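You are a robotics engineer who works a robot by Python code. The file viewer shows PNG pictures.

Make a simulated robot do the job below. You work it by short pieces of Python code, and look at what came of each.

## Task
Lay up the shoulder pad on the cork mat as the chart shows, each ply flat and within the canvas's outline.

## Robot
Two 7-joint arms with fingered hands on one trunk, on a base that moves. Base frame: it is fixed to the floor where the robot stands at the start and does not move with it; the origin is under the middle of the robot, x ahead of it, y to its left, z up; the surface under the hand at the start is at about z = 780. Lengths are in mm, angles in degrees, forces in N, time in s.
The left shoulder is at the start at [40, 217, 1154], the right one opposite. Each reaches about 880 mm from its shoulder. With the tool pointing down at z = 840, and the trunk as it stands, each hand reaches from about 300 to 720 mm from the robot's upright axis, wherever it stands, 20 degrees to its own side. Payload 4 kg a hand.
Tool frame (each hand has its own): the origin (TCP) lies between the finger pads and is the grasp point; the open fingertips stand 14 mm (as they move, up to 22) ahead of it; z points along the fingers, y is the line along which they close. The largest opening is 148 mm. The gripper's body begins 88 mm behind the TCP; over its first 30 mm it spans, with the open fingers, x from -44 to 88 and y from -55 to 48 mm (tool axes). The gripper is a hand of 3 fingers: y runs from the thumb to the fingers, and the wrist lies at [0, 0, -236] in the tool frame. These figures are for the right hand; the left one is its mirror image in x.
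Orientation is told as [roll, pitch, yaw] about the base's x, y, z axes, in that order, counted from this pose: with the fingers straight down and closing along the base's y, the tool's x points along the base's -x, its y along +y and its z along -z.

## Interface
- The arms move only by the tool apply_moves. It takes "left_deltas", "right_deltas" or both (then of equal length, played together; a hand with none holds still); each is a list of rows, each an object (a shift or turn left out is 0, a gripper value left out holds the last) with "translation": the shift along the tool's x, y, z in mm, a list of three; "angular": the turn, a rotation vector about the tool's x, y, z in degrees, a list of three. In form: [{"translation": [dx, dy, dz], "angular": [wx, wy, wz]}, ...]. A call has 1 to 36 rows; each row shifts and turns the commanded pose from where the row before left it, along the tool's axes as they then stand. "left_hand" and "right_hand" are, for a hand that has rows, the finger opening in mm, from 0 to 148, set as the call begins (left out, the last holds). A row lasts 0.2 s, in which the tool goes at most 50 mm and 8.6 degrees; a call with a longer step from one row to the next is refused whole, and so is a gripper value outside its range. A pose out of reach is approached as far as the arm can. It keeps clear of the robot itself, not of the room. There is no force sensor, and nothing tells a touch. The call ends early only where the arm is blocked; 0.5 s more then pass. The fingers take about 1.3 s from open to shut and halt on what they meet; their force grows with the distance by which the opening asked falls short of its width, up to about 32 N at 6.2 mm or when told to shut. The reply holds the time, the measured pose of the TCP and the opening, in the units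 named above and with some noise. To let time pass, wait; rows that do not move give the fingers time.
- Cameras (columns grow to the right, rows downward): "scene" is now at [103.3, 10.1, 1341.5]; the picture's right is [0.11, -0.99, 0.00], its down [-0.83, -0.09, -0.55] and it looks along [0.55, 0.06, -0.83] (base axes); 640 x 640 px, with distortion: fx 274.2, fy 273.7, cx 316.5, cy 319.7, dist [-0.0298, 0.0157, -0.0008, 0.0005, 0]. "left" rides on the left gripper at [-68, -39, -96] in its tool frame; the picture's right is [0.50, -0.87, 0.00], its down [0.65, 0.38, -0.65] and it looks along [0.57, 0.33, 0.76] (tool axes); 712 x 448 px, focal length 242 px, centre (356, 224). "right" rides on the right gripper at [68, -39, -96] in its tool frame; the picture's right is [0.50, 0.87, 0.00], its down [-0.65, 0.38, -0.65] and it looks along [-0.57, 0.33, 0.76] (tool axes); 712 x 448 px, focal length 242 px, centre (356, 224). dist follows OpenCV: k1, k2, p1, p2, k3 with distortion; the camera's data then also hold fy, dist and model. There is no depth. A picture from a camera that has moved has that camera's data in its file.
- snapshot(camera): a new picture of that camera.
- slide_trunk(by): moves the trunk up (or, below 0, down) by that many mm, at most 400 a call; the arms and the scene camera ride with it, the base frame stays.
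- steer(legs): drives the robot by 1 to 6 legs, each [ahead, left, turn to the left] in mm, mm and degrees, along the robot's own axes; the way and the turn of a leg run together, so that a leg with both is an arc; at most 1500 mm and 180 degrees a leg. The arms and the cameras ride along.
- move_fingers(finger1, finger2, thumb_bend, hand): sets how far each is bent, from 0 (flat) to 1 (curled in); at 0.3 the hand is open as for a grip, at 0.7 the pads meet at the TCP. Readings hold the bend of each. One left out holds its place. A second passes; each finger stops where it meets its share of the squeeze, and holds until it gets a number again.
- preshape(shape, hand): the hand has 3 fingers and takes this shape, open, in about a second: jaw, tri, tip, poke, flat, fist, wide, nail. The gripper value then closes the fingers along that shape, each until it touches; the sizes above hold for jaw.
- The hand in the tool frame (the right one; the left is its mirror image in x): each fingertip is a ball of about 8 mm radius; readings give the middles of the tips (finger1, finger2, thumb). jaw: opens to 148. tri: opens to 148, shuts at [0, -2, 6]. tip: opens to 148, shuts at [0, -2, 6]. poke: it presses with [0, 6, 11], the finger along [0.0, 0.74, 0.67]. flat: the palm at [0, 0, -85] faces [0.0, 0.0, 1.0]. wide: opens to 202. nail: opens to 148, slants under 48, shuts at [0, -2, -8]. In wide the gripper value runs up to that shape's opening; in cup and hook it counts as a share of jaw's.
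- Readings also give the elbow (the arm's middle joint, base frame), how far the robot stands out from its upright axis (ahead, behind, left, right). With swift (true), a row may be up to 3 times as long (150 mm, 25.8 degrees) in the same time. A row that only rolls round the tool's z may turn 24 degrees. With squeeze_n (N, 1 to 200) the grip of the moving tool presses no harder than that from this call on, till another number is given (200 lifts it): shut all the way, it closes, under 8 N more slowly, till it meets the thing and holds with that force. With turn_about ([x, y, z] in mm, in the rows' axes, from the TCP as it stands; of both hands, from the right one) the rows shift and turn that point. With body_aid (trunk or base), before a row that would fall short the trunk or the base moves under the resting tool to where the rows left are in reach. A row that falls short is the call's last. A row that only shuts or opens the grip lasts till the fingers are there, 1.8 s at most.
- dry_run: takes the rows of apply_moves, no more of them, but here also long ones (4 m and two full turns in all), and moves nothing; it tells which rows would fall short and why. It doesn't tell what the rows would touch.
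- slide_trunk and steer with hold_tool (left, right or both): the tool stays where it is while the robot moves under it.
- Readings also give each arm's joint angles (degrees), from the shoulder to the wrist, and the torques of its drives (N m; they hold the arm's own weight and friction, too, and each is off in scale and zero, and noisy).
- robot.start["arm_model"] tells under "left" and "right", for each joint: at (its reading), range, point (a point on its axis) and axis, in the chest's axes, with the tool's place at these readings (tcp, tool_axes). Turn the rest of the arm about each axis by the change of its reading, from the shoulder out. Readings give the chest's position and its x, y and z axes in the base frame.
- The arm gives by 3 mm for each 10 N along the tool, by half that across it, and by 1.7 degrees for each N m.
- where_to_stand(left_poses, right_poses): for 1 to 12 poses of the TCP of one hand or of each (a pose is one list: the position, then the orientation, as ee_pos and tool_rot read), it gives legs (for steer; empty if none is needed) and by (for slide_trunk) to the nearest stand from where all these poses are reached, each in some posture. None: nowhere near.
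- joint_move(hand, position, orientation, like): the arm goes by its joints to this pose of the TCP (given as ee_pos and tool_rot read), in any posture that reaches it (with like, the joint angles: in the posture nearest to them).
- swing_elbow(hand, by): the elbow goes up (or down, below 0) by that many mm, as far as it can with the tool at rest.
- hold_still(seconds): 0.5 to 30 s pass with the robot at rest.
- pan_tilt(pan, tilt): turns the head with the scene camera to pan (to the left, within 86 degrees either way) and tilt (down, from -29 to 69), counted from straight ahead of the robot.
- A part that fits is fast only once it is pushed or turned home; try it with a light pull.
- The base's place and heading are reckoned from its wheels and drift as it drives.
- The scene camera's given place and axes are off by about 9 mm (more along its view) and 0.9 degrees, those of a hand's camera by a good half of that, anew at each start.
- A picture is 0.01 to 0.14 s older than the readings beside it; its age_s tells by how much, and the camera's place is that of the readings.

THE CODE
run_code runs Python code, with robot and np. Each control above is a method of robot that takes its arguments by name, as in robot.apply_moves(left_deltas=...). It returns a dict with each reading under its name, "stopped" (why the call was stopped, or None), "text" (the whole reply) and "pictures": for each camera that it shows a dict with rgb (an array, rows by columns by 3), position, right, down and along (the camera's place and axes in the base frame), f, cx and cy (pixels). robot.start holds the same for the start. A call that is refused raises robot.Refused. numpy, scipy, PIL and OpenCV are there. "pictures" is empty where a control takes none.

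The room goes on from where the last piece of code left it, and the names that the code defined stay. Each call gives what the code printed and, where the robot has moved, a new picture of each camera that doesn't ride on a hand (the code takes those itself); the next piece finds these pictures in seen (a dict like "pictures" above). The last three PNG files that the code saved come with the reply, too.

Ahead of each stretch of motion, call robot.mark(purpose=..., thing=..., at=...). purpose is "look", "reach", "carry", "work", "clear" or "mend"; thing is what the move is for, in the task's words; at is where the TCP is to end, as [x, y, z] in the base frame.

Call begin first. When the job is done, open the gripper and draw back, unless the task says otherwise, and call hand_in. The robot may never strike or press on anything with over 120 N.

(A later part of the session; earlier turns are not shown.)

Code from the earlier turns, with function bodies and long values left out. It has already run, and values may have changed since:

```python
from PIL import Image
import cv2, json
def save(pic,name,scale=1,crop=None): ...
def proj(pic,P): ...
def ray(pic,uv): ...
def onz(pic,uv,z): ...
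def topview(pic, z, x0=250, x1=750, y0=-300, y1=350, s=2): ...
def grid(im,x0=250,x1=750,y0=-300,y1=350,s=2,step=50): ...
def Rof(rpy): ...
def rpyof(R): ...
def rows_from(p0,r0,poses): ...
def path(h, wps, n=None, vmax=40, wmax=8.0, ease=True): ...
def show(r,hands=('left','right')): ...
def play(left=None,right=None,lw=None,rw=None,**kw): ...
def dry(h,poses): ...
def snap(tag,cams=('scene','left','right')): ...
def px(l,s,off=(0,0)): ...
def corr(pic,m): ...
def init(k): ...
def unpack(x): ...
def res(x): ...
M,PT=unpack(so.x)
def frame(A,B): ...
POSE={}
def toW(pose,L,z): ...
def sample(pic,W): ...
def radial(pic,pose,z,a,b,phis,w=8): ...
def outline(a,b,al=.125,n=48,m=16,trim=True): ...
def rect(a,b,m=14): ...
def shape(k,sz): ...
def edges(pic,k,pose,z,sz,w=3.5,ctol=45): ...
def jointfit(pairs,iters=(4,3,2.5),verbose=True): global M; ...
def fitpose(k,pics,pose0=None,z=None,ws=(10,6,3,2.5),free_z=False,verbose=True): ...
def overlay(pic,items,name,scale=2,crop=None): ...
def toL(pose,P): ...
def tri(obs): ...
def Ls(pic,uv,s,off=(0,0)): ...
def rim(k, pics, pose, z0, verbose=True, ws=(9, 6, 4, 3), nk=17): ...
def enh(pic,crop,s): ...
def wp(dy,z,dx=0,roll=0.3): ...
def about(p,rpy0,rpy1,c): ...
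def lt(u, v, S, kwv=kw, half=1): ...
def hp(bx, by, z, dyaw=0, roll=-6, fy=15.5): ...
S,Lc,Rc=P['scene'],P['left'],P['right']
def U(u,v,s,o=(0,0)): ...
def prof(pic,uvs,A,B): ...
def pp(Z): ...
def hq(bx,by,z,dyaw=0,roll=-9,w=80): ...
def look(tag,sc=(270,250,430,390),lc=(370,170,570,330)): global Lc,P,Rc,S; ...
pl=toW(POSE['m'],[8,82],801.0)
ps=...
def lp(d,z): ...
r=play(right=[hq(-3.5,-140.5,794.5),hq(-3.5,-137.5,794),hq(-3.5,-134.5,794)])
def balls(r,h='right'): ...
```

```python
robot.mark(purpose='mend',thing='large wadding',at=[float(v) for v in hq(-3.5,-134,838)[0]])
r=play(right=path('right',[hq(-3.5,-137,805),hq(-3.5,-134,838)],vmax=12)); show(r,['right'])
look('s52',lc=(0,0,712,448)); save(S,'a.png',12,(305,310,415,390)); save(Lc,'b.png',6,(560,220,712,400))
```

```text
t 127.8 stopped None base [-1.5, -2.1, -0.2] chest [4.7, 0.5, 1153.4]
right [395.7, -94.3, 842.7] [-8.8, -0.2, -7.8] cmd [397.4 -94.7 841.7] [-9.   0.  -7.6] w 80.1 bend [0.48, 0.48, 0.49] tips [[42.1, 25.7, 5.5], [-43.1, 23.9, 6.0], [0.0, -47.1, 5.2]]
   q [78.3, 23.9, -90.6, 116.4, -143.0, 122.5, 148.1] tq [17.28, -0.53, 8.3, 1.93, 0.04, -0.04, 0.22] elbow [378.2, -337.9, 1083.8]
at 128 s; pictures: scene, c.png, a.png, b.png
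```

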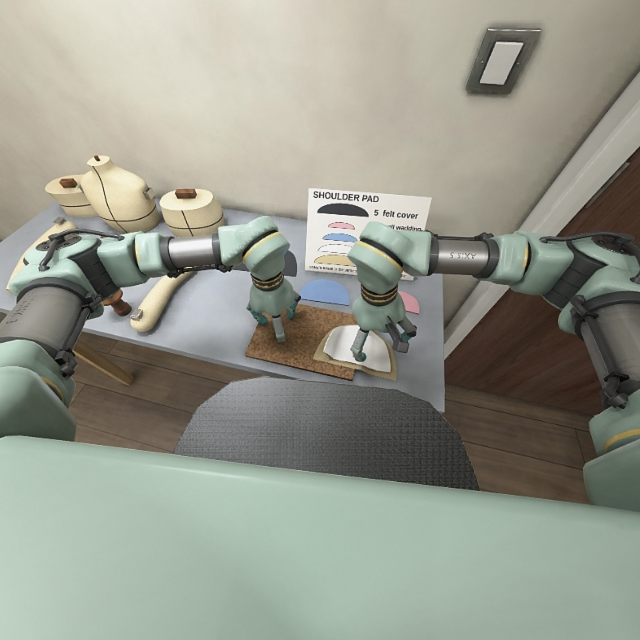

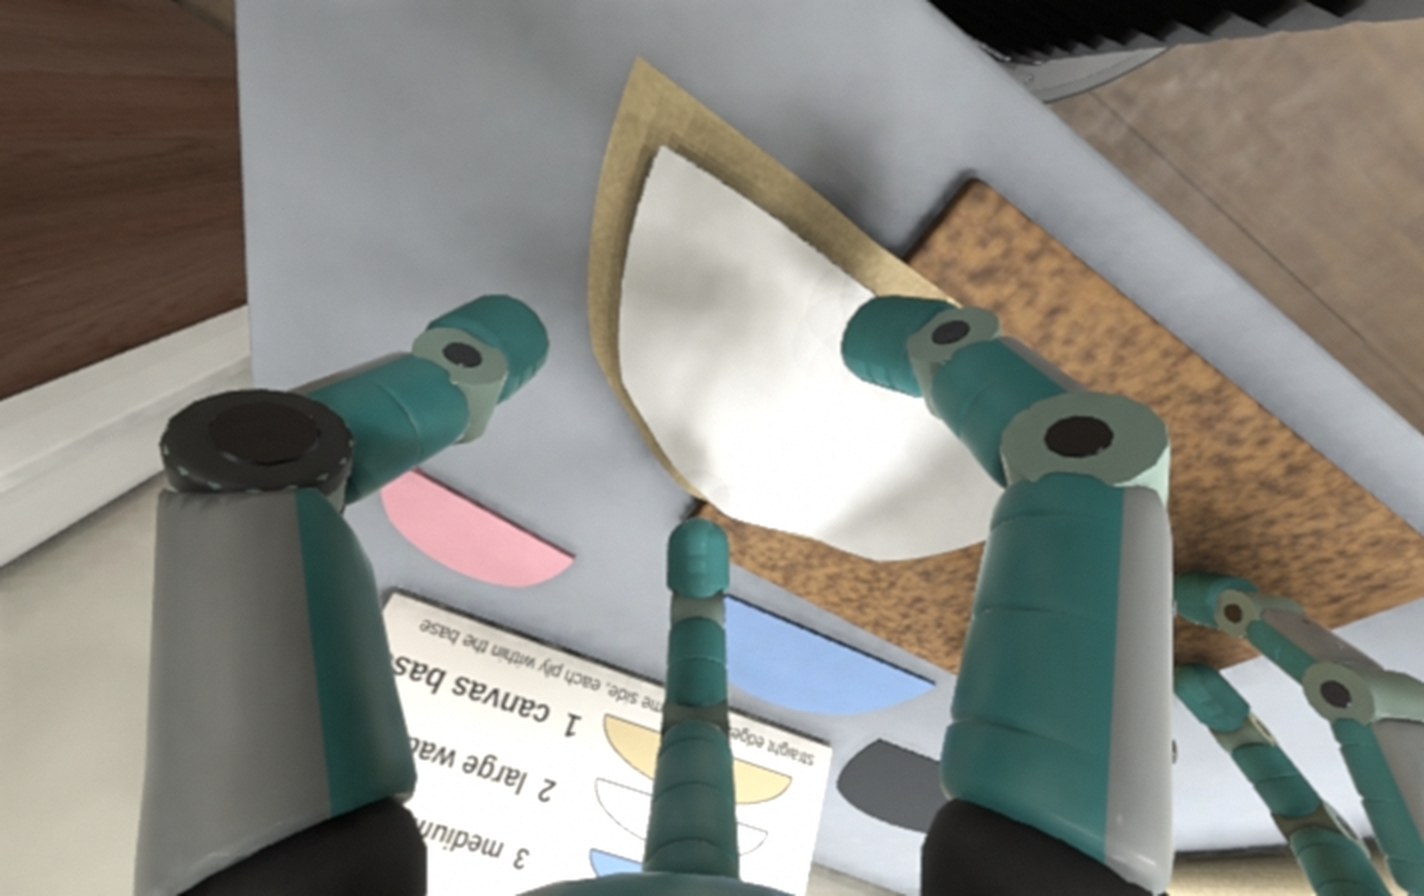

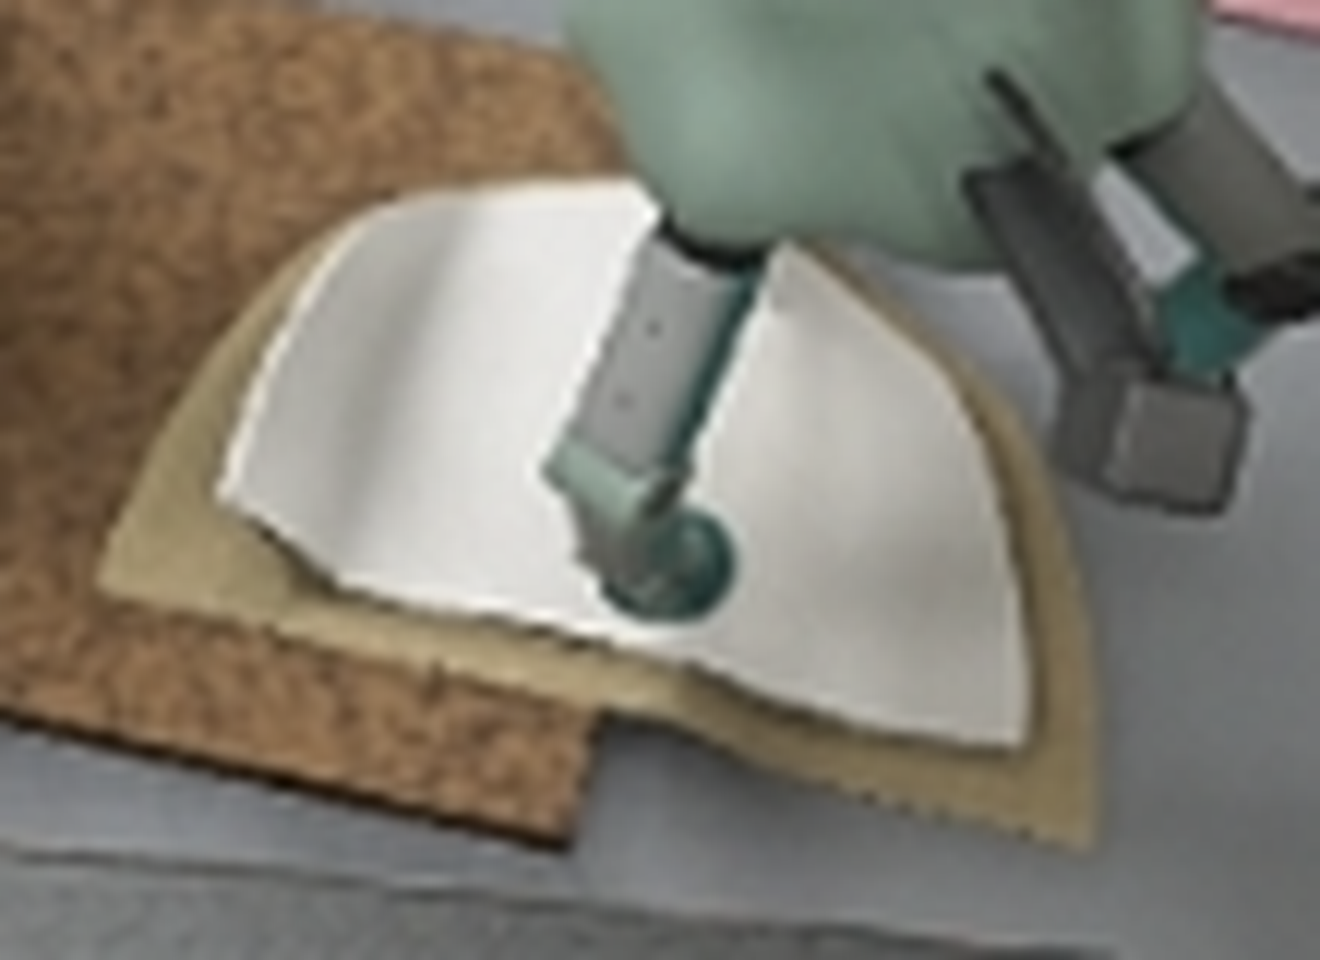

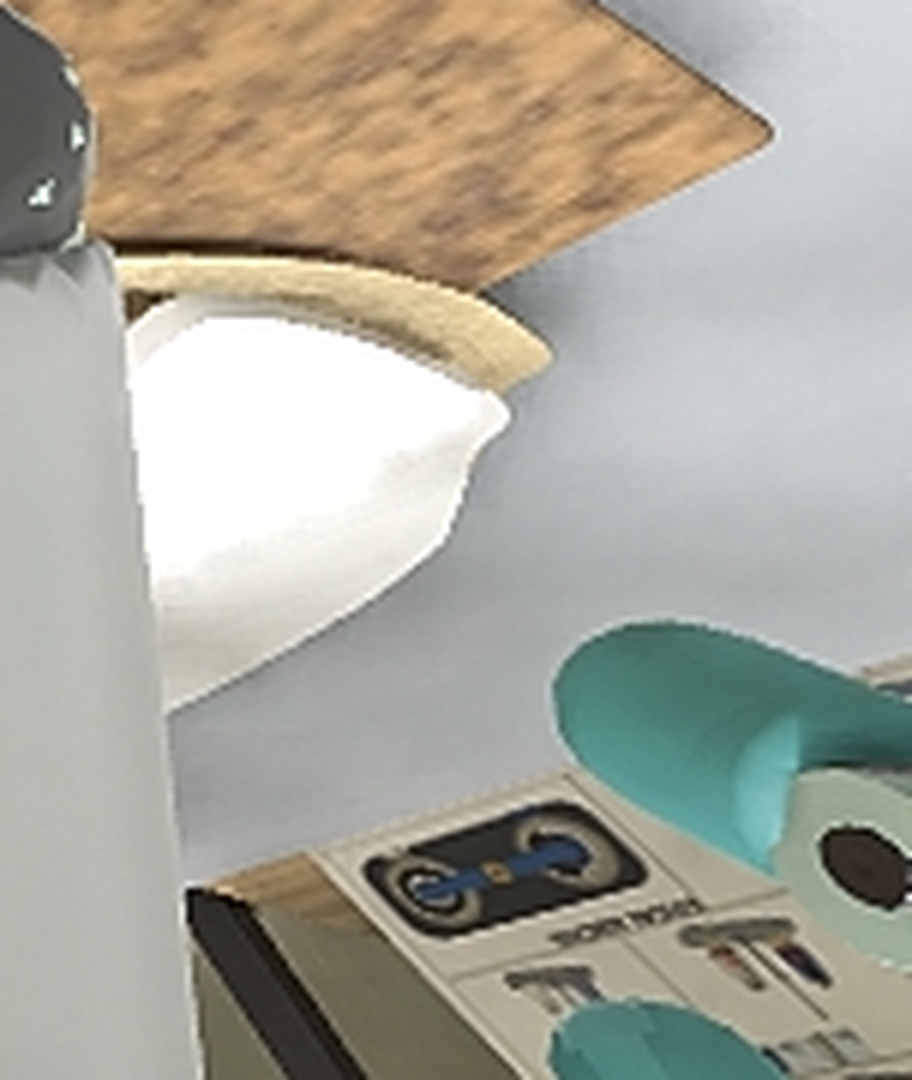

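```python
o=(305,310); qs=corr(S,M['scene'])
cL=onz(qs,U(98,592,12,o),791.6); cR=tri([(S,U(1095,852,12,o)),(Rc,U(640,56,2))]); wR=tri([(S,U(1024,745,12,o)),(Rc,U(662,146,2))])
mR=tri([(S,U(570,838,12,o)),(Rc,U(975,177,2))])
for n,p in dict(cL=cL,cR=cR,wR=wR,mR=mR).items(): print(n,np.round(p,1),np.round(toL(POSE['m'],np.ravel(p)),1))
d=np.ravel(cL)-cR; d[2]=0
wL=wR+d
pp(prof(S,[U(u,v,12,o) for u,v in [(218,492),(270,528),(310,560),(350,582),(420,597),(500,614),(570,628),(630,644),(690,660),(750,686),(810,708),(880,728),(950,738),(1024,745)]],wL,wR))
pp(prof(S,[U(u,v,12,o) for u,v in [(98,592),(200,615),(320,645),(450,678),(540,698),(600,710),(660,721),(710,745),(770,772),(860,797),(960,822),(1095,852)]],cL,cR))
```

```text
cL [[358.7  39.  791.6]] [-59.1 -28.4]
cR [ 332.7 -146.8  775. ] [ -60.3 -216.1]
wR [ 348.7 -132.6  784.3] [ -46.4 -199.9]
mR [321.5 -50.5 786. ] [ -84.2 -122.1]
 by [ -48  -58  -66  -74  -87 -102 -115 -127 -138 -150 -162 -175 -188 -201]
  z [815.1 805.3 795.8 790.4 790.6 790.8 791.4 790.2 789.1 783.7 780.  778.1 780.4 784.3]
ang [-44 -50 -35   1   1   3  -6  -6 -24 -17  -8  10  17]
 by [ -28  -48  -71  -95 -112 -123 -134 -144 -156 -173 -192 -217]
  z [791.6 791.5 790.2 788.5 788.5 789.1 790.1 784.6 778.7 776.5 775.3 775.3]
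ang [  0  -3  -4   0   3   5 -29 -26  -7  -4   0]
at 128 s; pictures: none, as the robot has not moved
```

```python
for pic in (S,Rc,Lc):
    print(pic['cam']); 
    try: fitpose('m',[pic],ws=(8,5,3,2.5)); fitpose('b',[pic],ws=(6,4,3,2.5))
    except Exception as e: print(e)
def matview(pic,z,x0=-100,x1=100,y0=-240,y1=0,s=5):
    q=corr(pic,M[pic['cam']])
    xs=x1-(np.arange(int((x1-x0)*s))+.5)/s; ys=y1-(np.arange(int((y1-y0)*s))+.5)/s
    X,Y=np.meshgrid(xs,ys,indexing='ij'); W=toW(POSE['m'],np.stack([X.ravel(),Y.ravel()],1),z)
    uv=proj(q,W).reshape(X.shape+(2,)).astype(np.float32)
    im=cv2.remap(pic['rgb'],uv[...,0],uv[...,1],cv2.INTER_CUBIC)
    return grid(im,x0,x1,y0,y1,s,25)
Image.fromarray(matview(S,793)).save('a.png'); Image.fromarray(matview(Rc,793)).save('b.png')
```

```text
scene
m pose [420.99  61.22  -7.9 ] z 790.4 n [31] mad px 0.09 p90 0.38
b pose [528.29  31.85  -3.66] z 784.8 n [62] mad px 0.1 p90 0.22
right
m pose [422.09  60.27  -7.96] z 790.4 n [26] mad px 0.11 p90 1.37
b pose [529.37  32.43  -3.91] z 784.8 n [45] mad px 0.2 p90 0.5
left
m pose [420.52  60.25  -8.04] z 790.4 n [32] mad px 0.79 p90 1.76
b pose [527.36  31.14  -3.81] z 784.8 n [17] mad px 0.01 p90 0.1
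at 128 s; pictures: a.png, b.png
```

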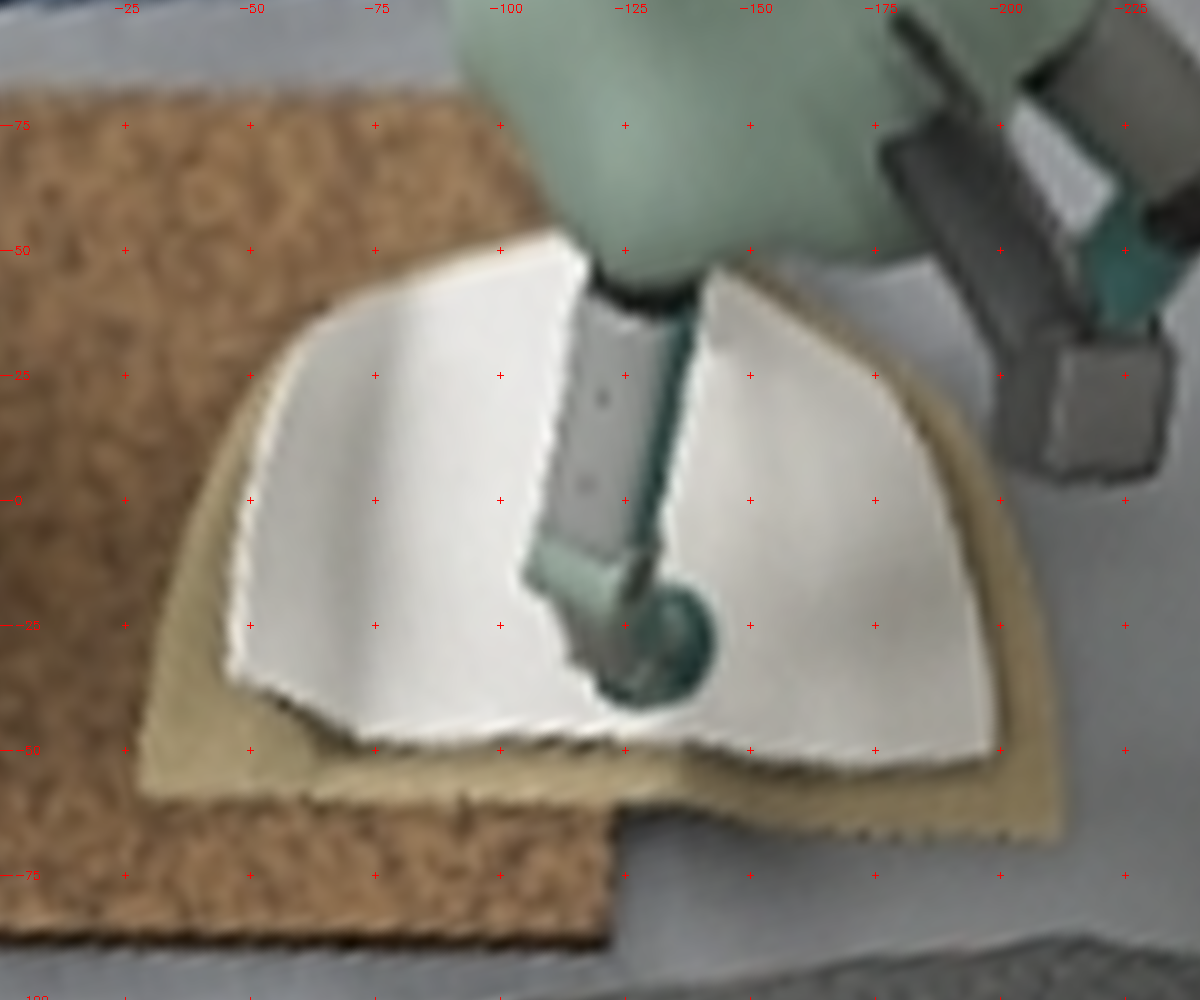

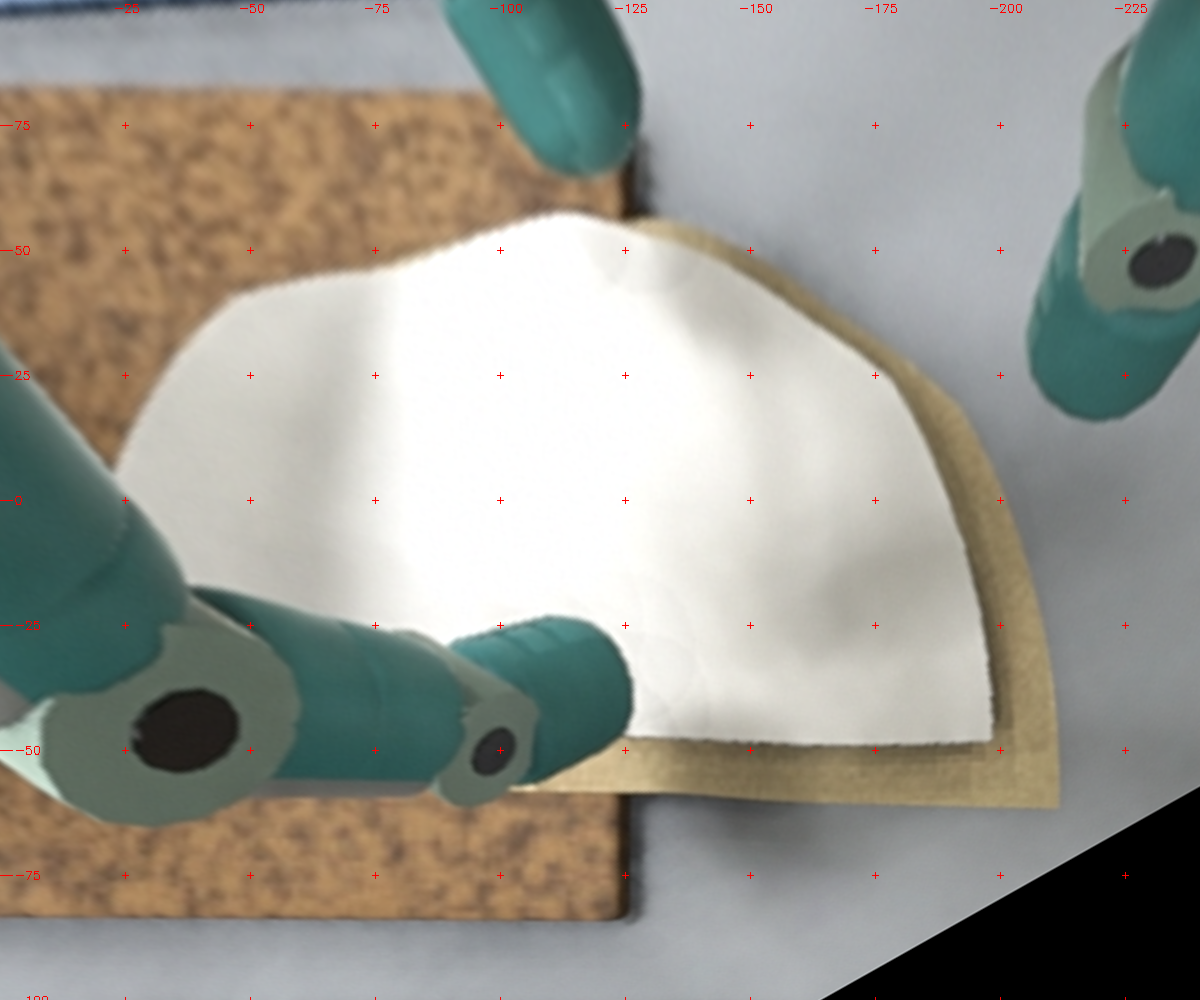

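```python
POSE['m']=np.array([421.2,60.5,-7.9]); MY=-7.9
h4=lambda bx,by,z,dyaw=0,roll=-6: hp(bx,by,z,dyaw,roll,15)
robot.mark(purpose='mend',thing='large wadding',at=[float(v) for v in h4(-9,-108.5,804)[0]])
ps=path('right',[h4(-7,-95,840,-2,-7),h4(-9,-70,826,-3)],n=6)+[h4(-9,-67,818,-3),h4(-9,-63.5,810.5,-3),h4(-9,-62,805.5,-3),h4(-9,-62,803.8,-3)]
r=play(right=ps,rw=44); show(r,['right']); balls(r)
look('s53',lc=(0,0,712,448)); save(S,'a.png',10,(305,305,425,395)); Image.fromarray(matview(Rc,793)).save('b.png')
```

```text
t 130.2 stopped None base [-1.5, -2.1, -0.2] chest [4.0, -0.6, 1152.3]
right [400.7, -12.9, 808.9] [-6.0, -0.1, -10.8] cmd [401.6 -12.9 805.3] [ -6.    0.  -10.9] w 45.0 bend [0.59, 0.59, 0.58] tips [[24.7, 14.2, 5.0], [-26.0, 14.0, 4.9], [-0.7, -30.1, 6.5]]
   q [73.0, 12.7, -89.9, 106.0, -146.5, 119.6, 153.4] tq [14.75, -0.76, 7.08, 2.01, 0.09, -0.37, 0.13] elbow [386.5, -264.0, 1047.4]
balls [(np.float64(-34.2), np.float64(-60.7), np.float64(802.4)), (np.float64(16.4), np.float64(-63.4), np.float64(802.6)), (np.float64(-11.1), np.float64(-106.1), np.float64(805.6))]
at 130 s; pictures: scene, c.png, a.png, b.png
```

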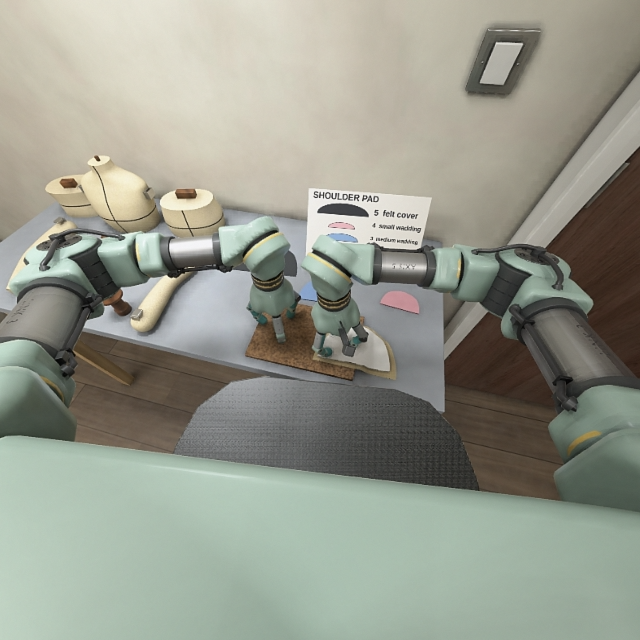

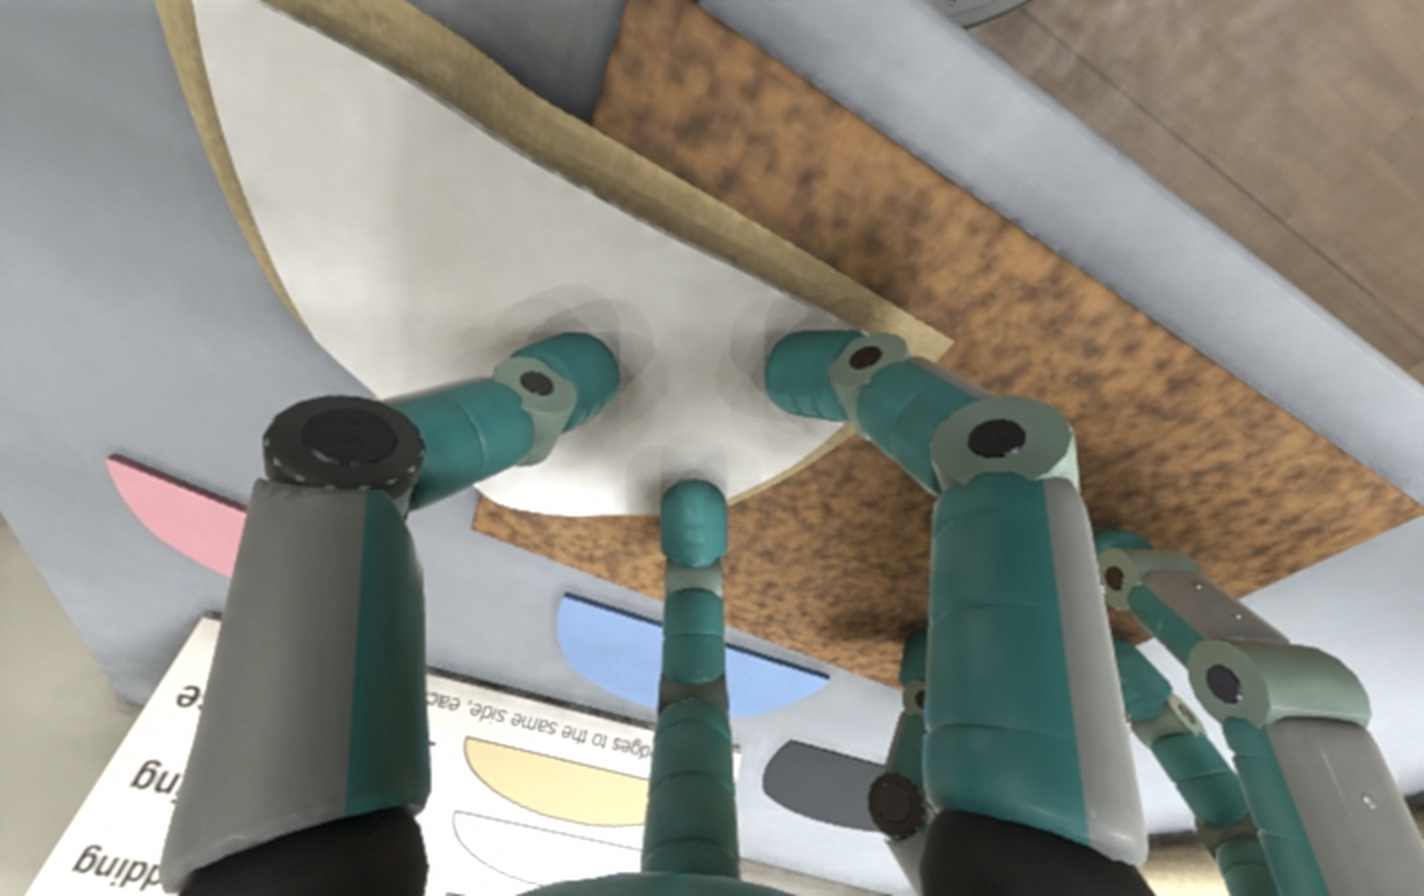

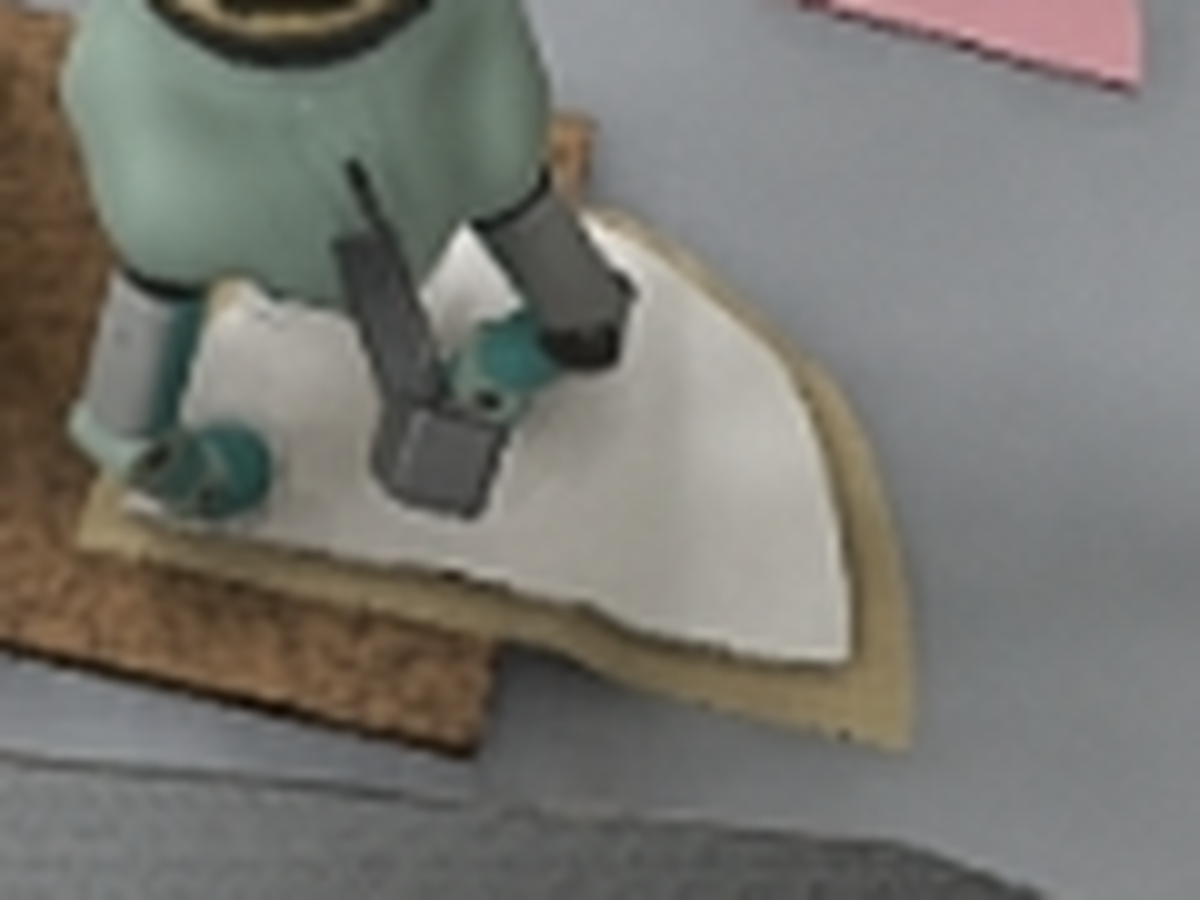

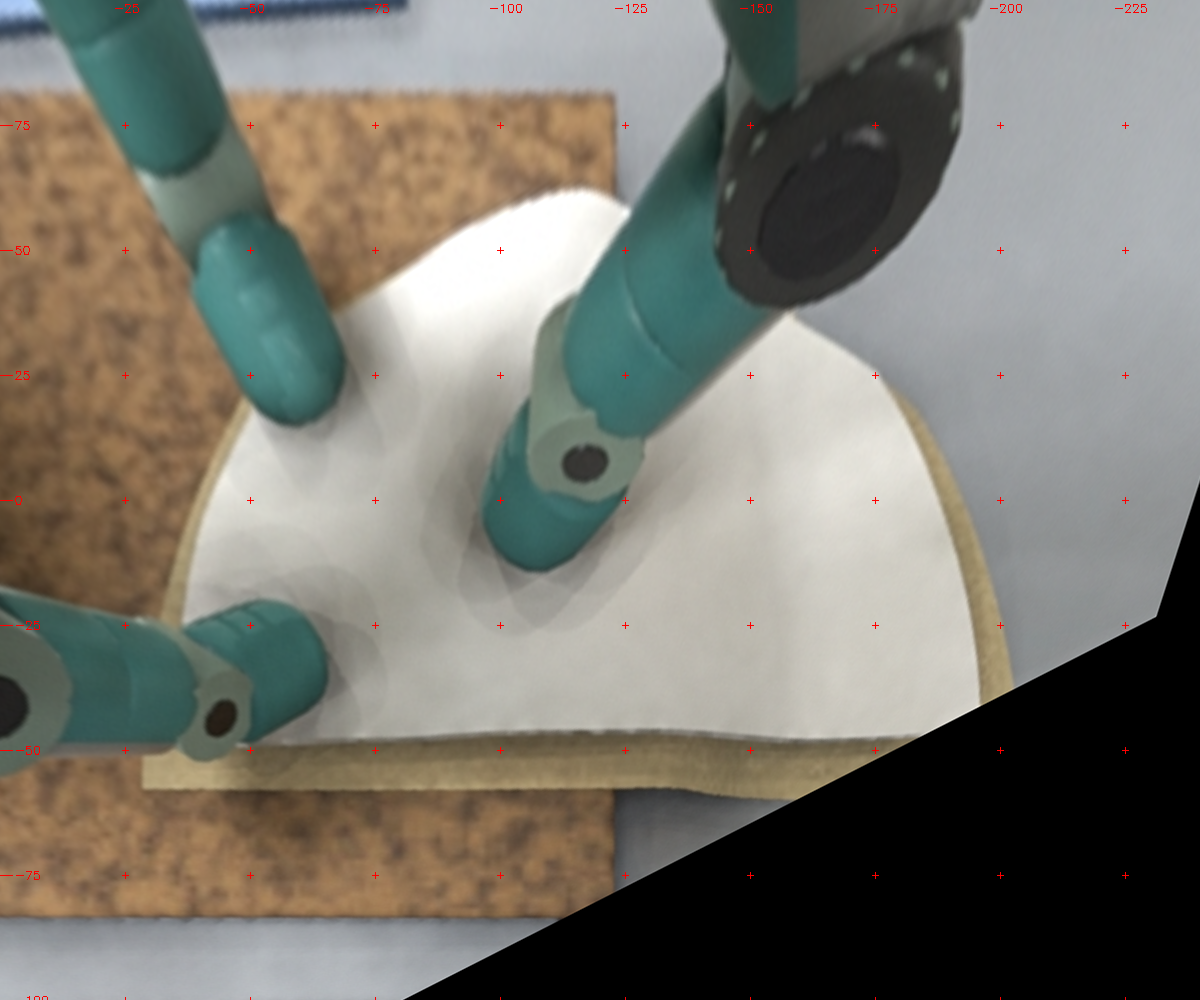

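```python
r=play(right=path('right',[h4(-9,-107.5,803.8,0)],vmax=14)); balls(r)
robot.mark(purpose='mend',thing='large wadding',at=[float(v) for v in h4(-9,-107.5,803.8)[0]])
look('s54',lc=(0,0,712,448)); save(S,'a.png',10,(315,305,435,395)); Image.fromarray(matview(Rc,793,y0=-290,y1=-50)).save('b.png')
ps=[h4(-9,-107.5-3.4*k/4,803.8,0,-6+24.5*k/4) for k in range(1,5)]
dry('right',ps)
```

```text
balls [(np.float64(-35.4), np.float64(-104.6), np.float64(801.1)), (np.float64(17.3), np.float64(-103.9), np.float64(801.4)), (np.float64(-8.8), np.float64(-149.4), np.float64(805.0))]
every row is in reach
right fingertips at the last pose, as now bent (base frame): [[371.0, -45.0, 798.0], [422.0, -51.0, 798.0], [391.0, -89.0, 784.0]]
at 132 s; pictures: scene, c.png, a.png, b.png
```

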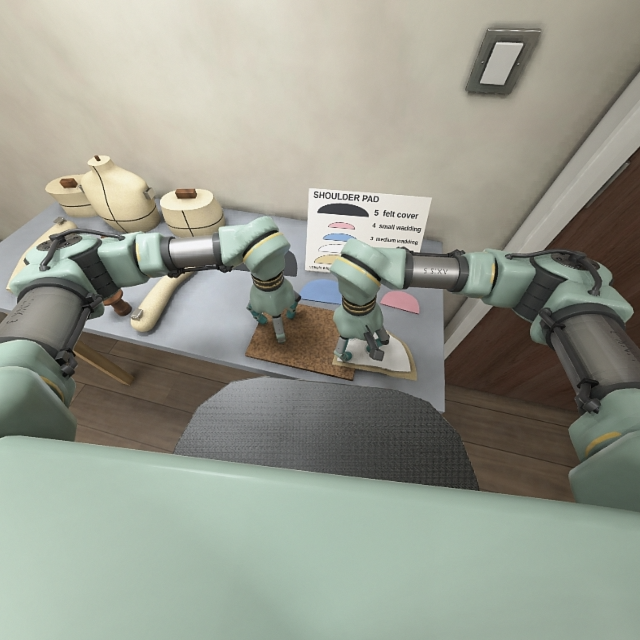

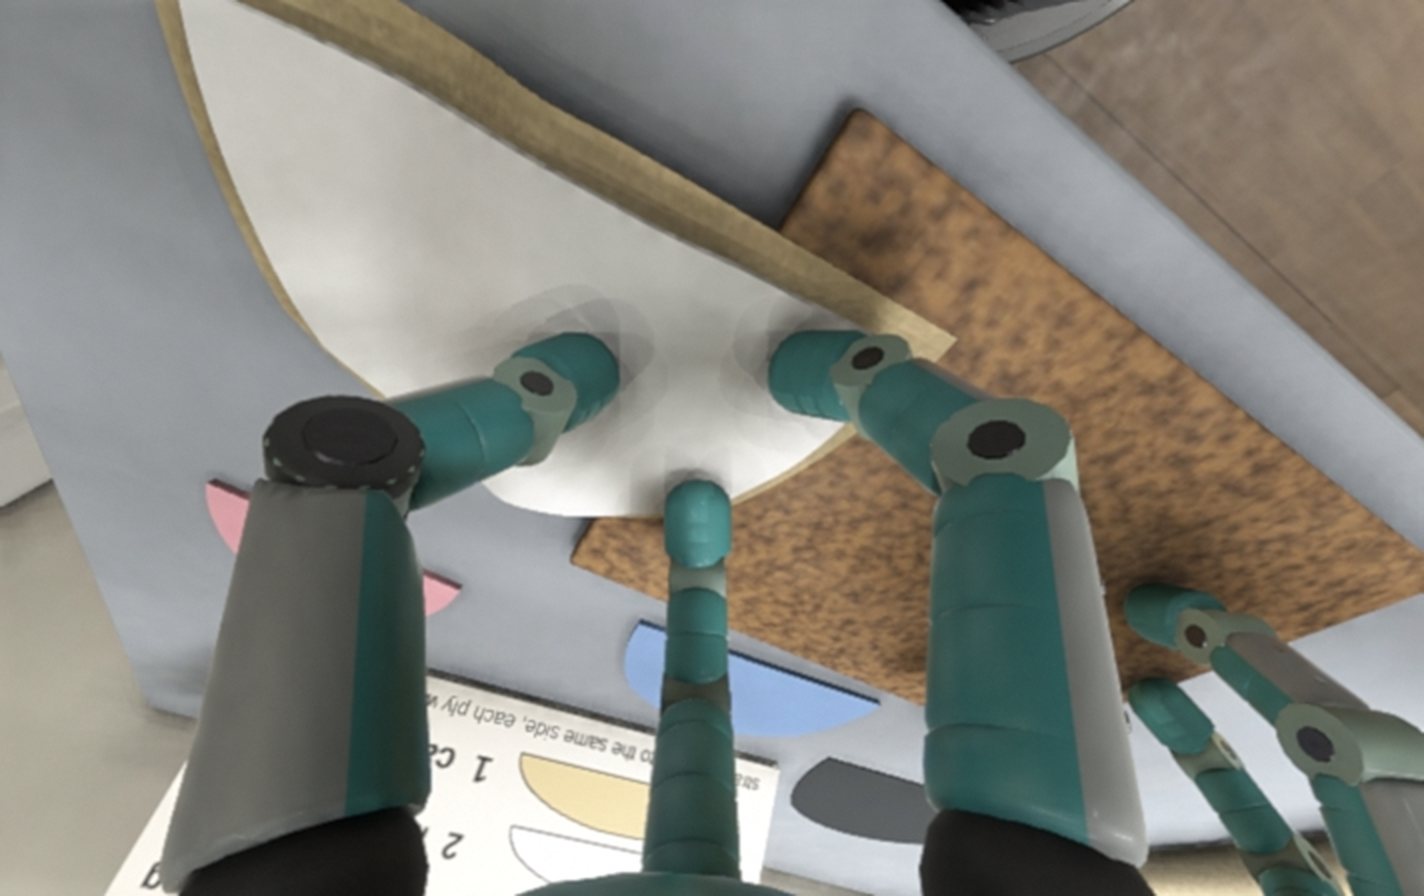

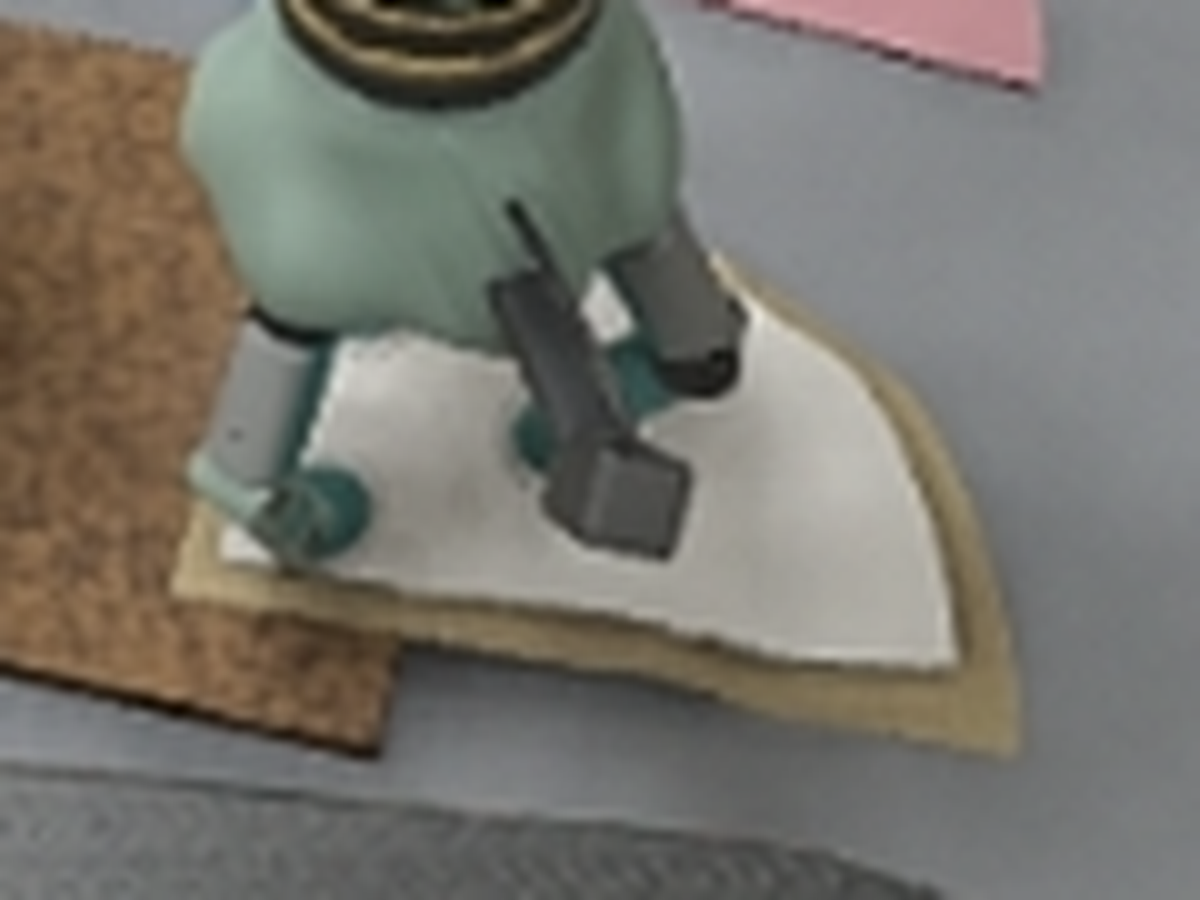

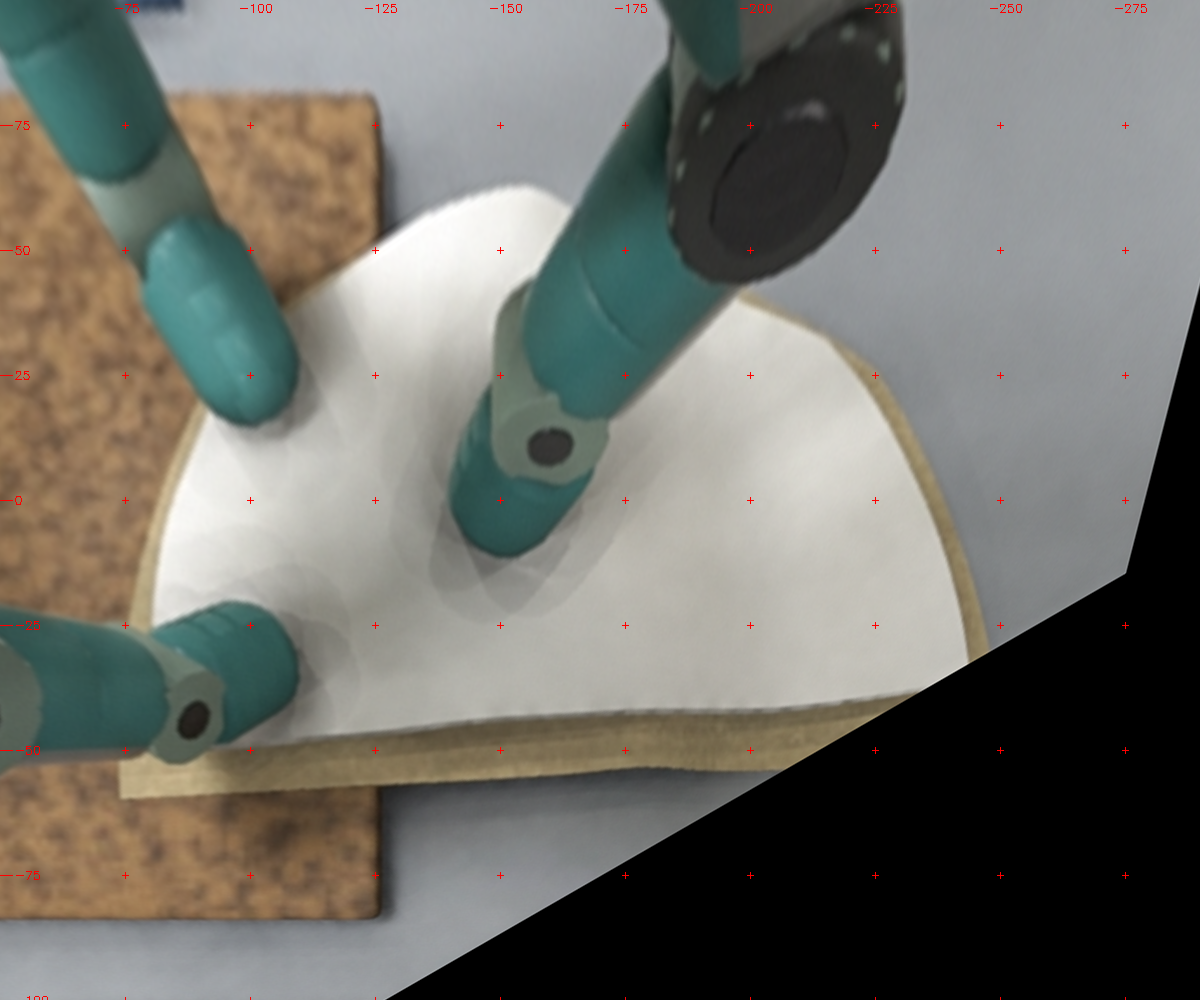

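```python
robot.mark(purpose='mend',thing='large wadding',at=[float(v) for v in h4(-9,-114,803.5,0,19)[0]])
r=robot.move_fingers(thumb_bend=0.68,hand='right'); show(r,['right'])
ps=[h4(-9,-111,803.8,0,-4),h4(-9,-112.3,803.8,0,3),h4(-9,-113.2,803.7,0,9),h4(-9,-113.8,803.5,0,14.5),h4(-9,-114,803.3,0,19)]
r=play(right=ps); show(r,['right']); balls(r)
look('s55',lc=(0,0,712,448)); save(S,'a.png',10,(315,305,435,395)); save(Lc,'b.png',6,(560,220,712,400))
```

```text
t 132.9 stopped None base [-1.5, -2.1, -0.2] chest [4.1, -0.3, 1152.3]
right [395.1, -56.4, 808.5] [-5.7, 0.1, -7.9] cmd [396.  -58.1 805.3] [-6.   0.  -7.9] w 22.1 bend [0.59, 0.58, 0.68] tips [[26.1, 13.7, 5.6], [-26.8, 15.5, 5.8], [-0.3, -12.8, 6.6]]
   q [73.2, 19.8, -90.3, 112.4, -146.0, 118.3, 150.6] tq [15.09, 0.55, 6.08, 2.03, 0.07, 0.06, 0.18] elbow [381.5, -310.2, 1051.3]
t 134.3 stopped None base [-1.5, -2.1, -0.2] chest [2.3, 0.3, 1153.7]
right [394.7, -65.8, 803.1] [19.2, 0.0, -7.8] cmd [394.9 -66.4 798.1] [19.   0.  -7.9] w 20.8 bend [0.58, 0.58, 0.68] tips [[26.1, 15.4, 6.5], [-26.8, 15.5, 5.8], [0.0, -10.2, 4.9]]
   q [57.4, 36.5, -74.3, 122.4, -143.1, 96.1, 148.9] tq [11.37, 2.34, 5.07, 2.13, 0.05, -0.04, 0.11] elbow [305.4, -411.7, 994.3]
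balls [(np.float64(-35.0), np.float64(-112.1), np.float64(802.0)), (np.float64(17.9), np.float64(-112.2), np.float64(802.7)), (np.float64(-8.9), np.float64(-136.8), np.float64(795.1))]
at 134 s; pictures: scene, c.png, a.png, b.png
```

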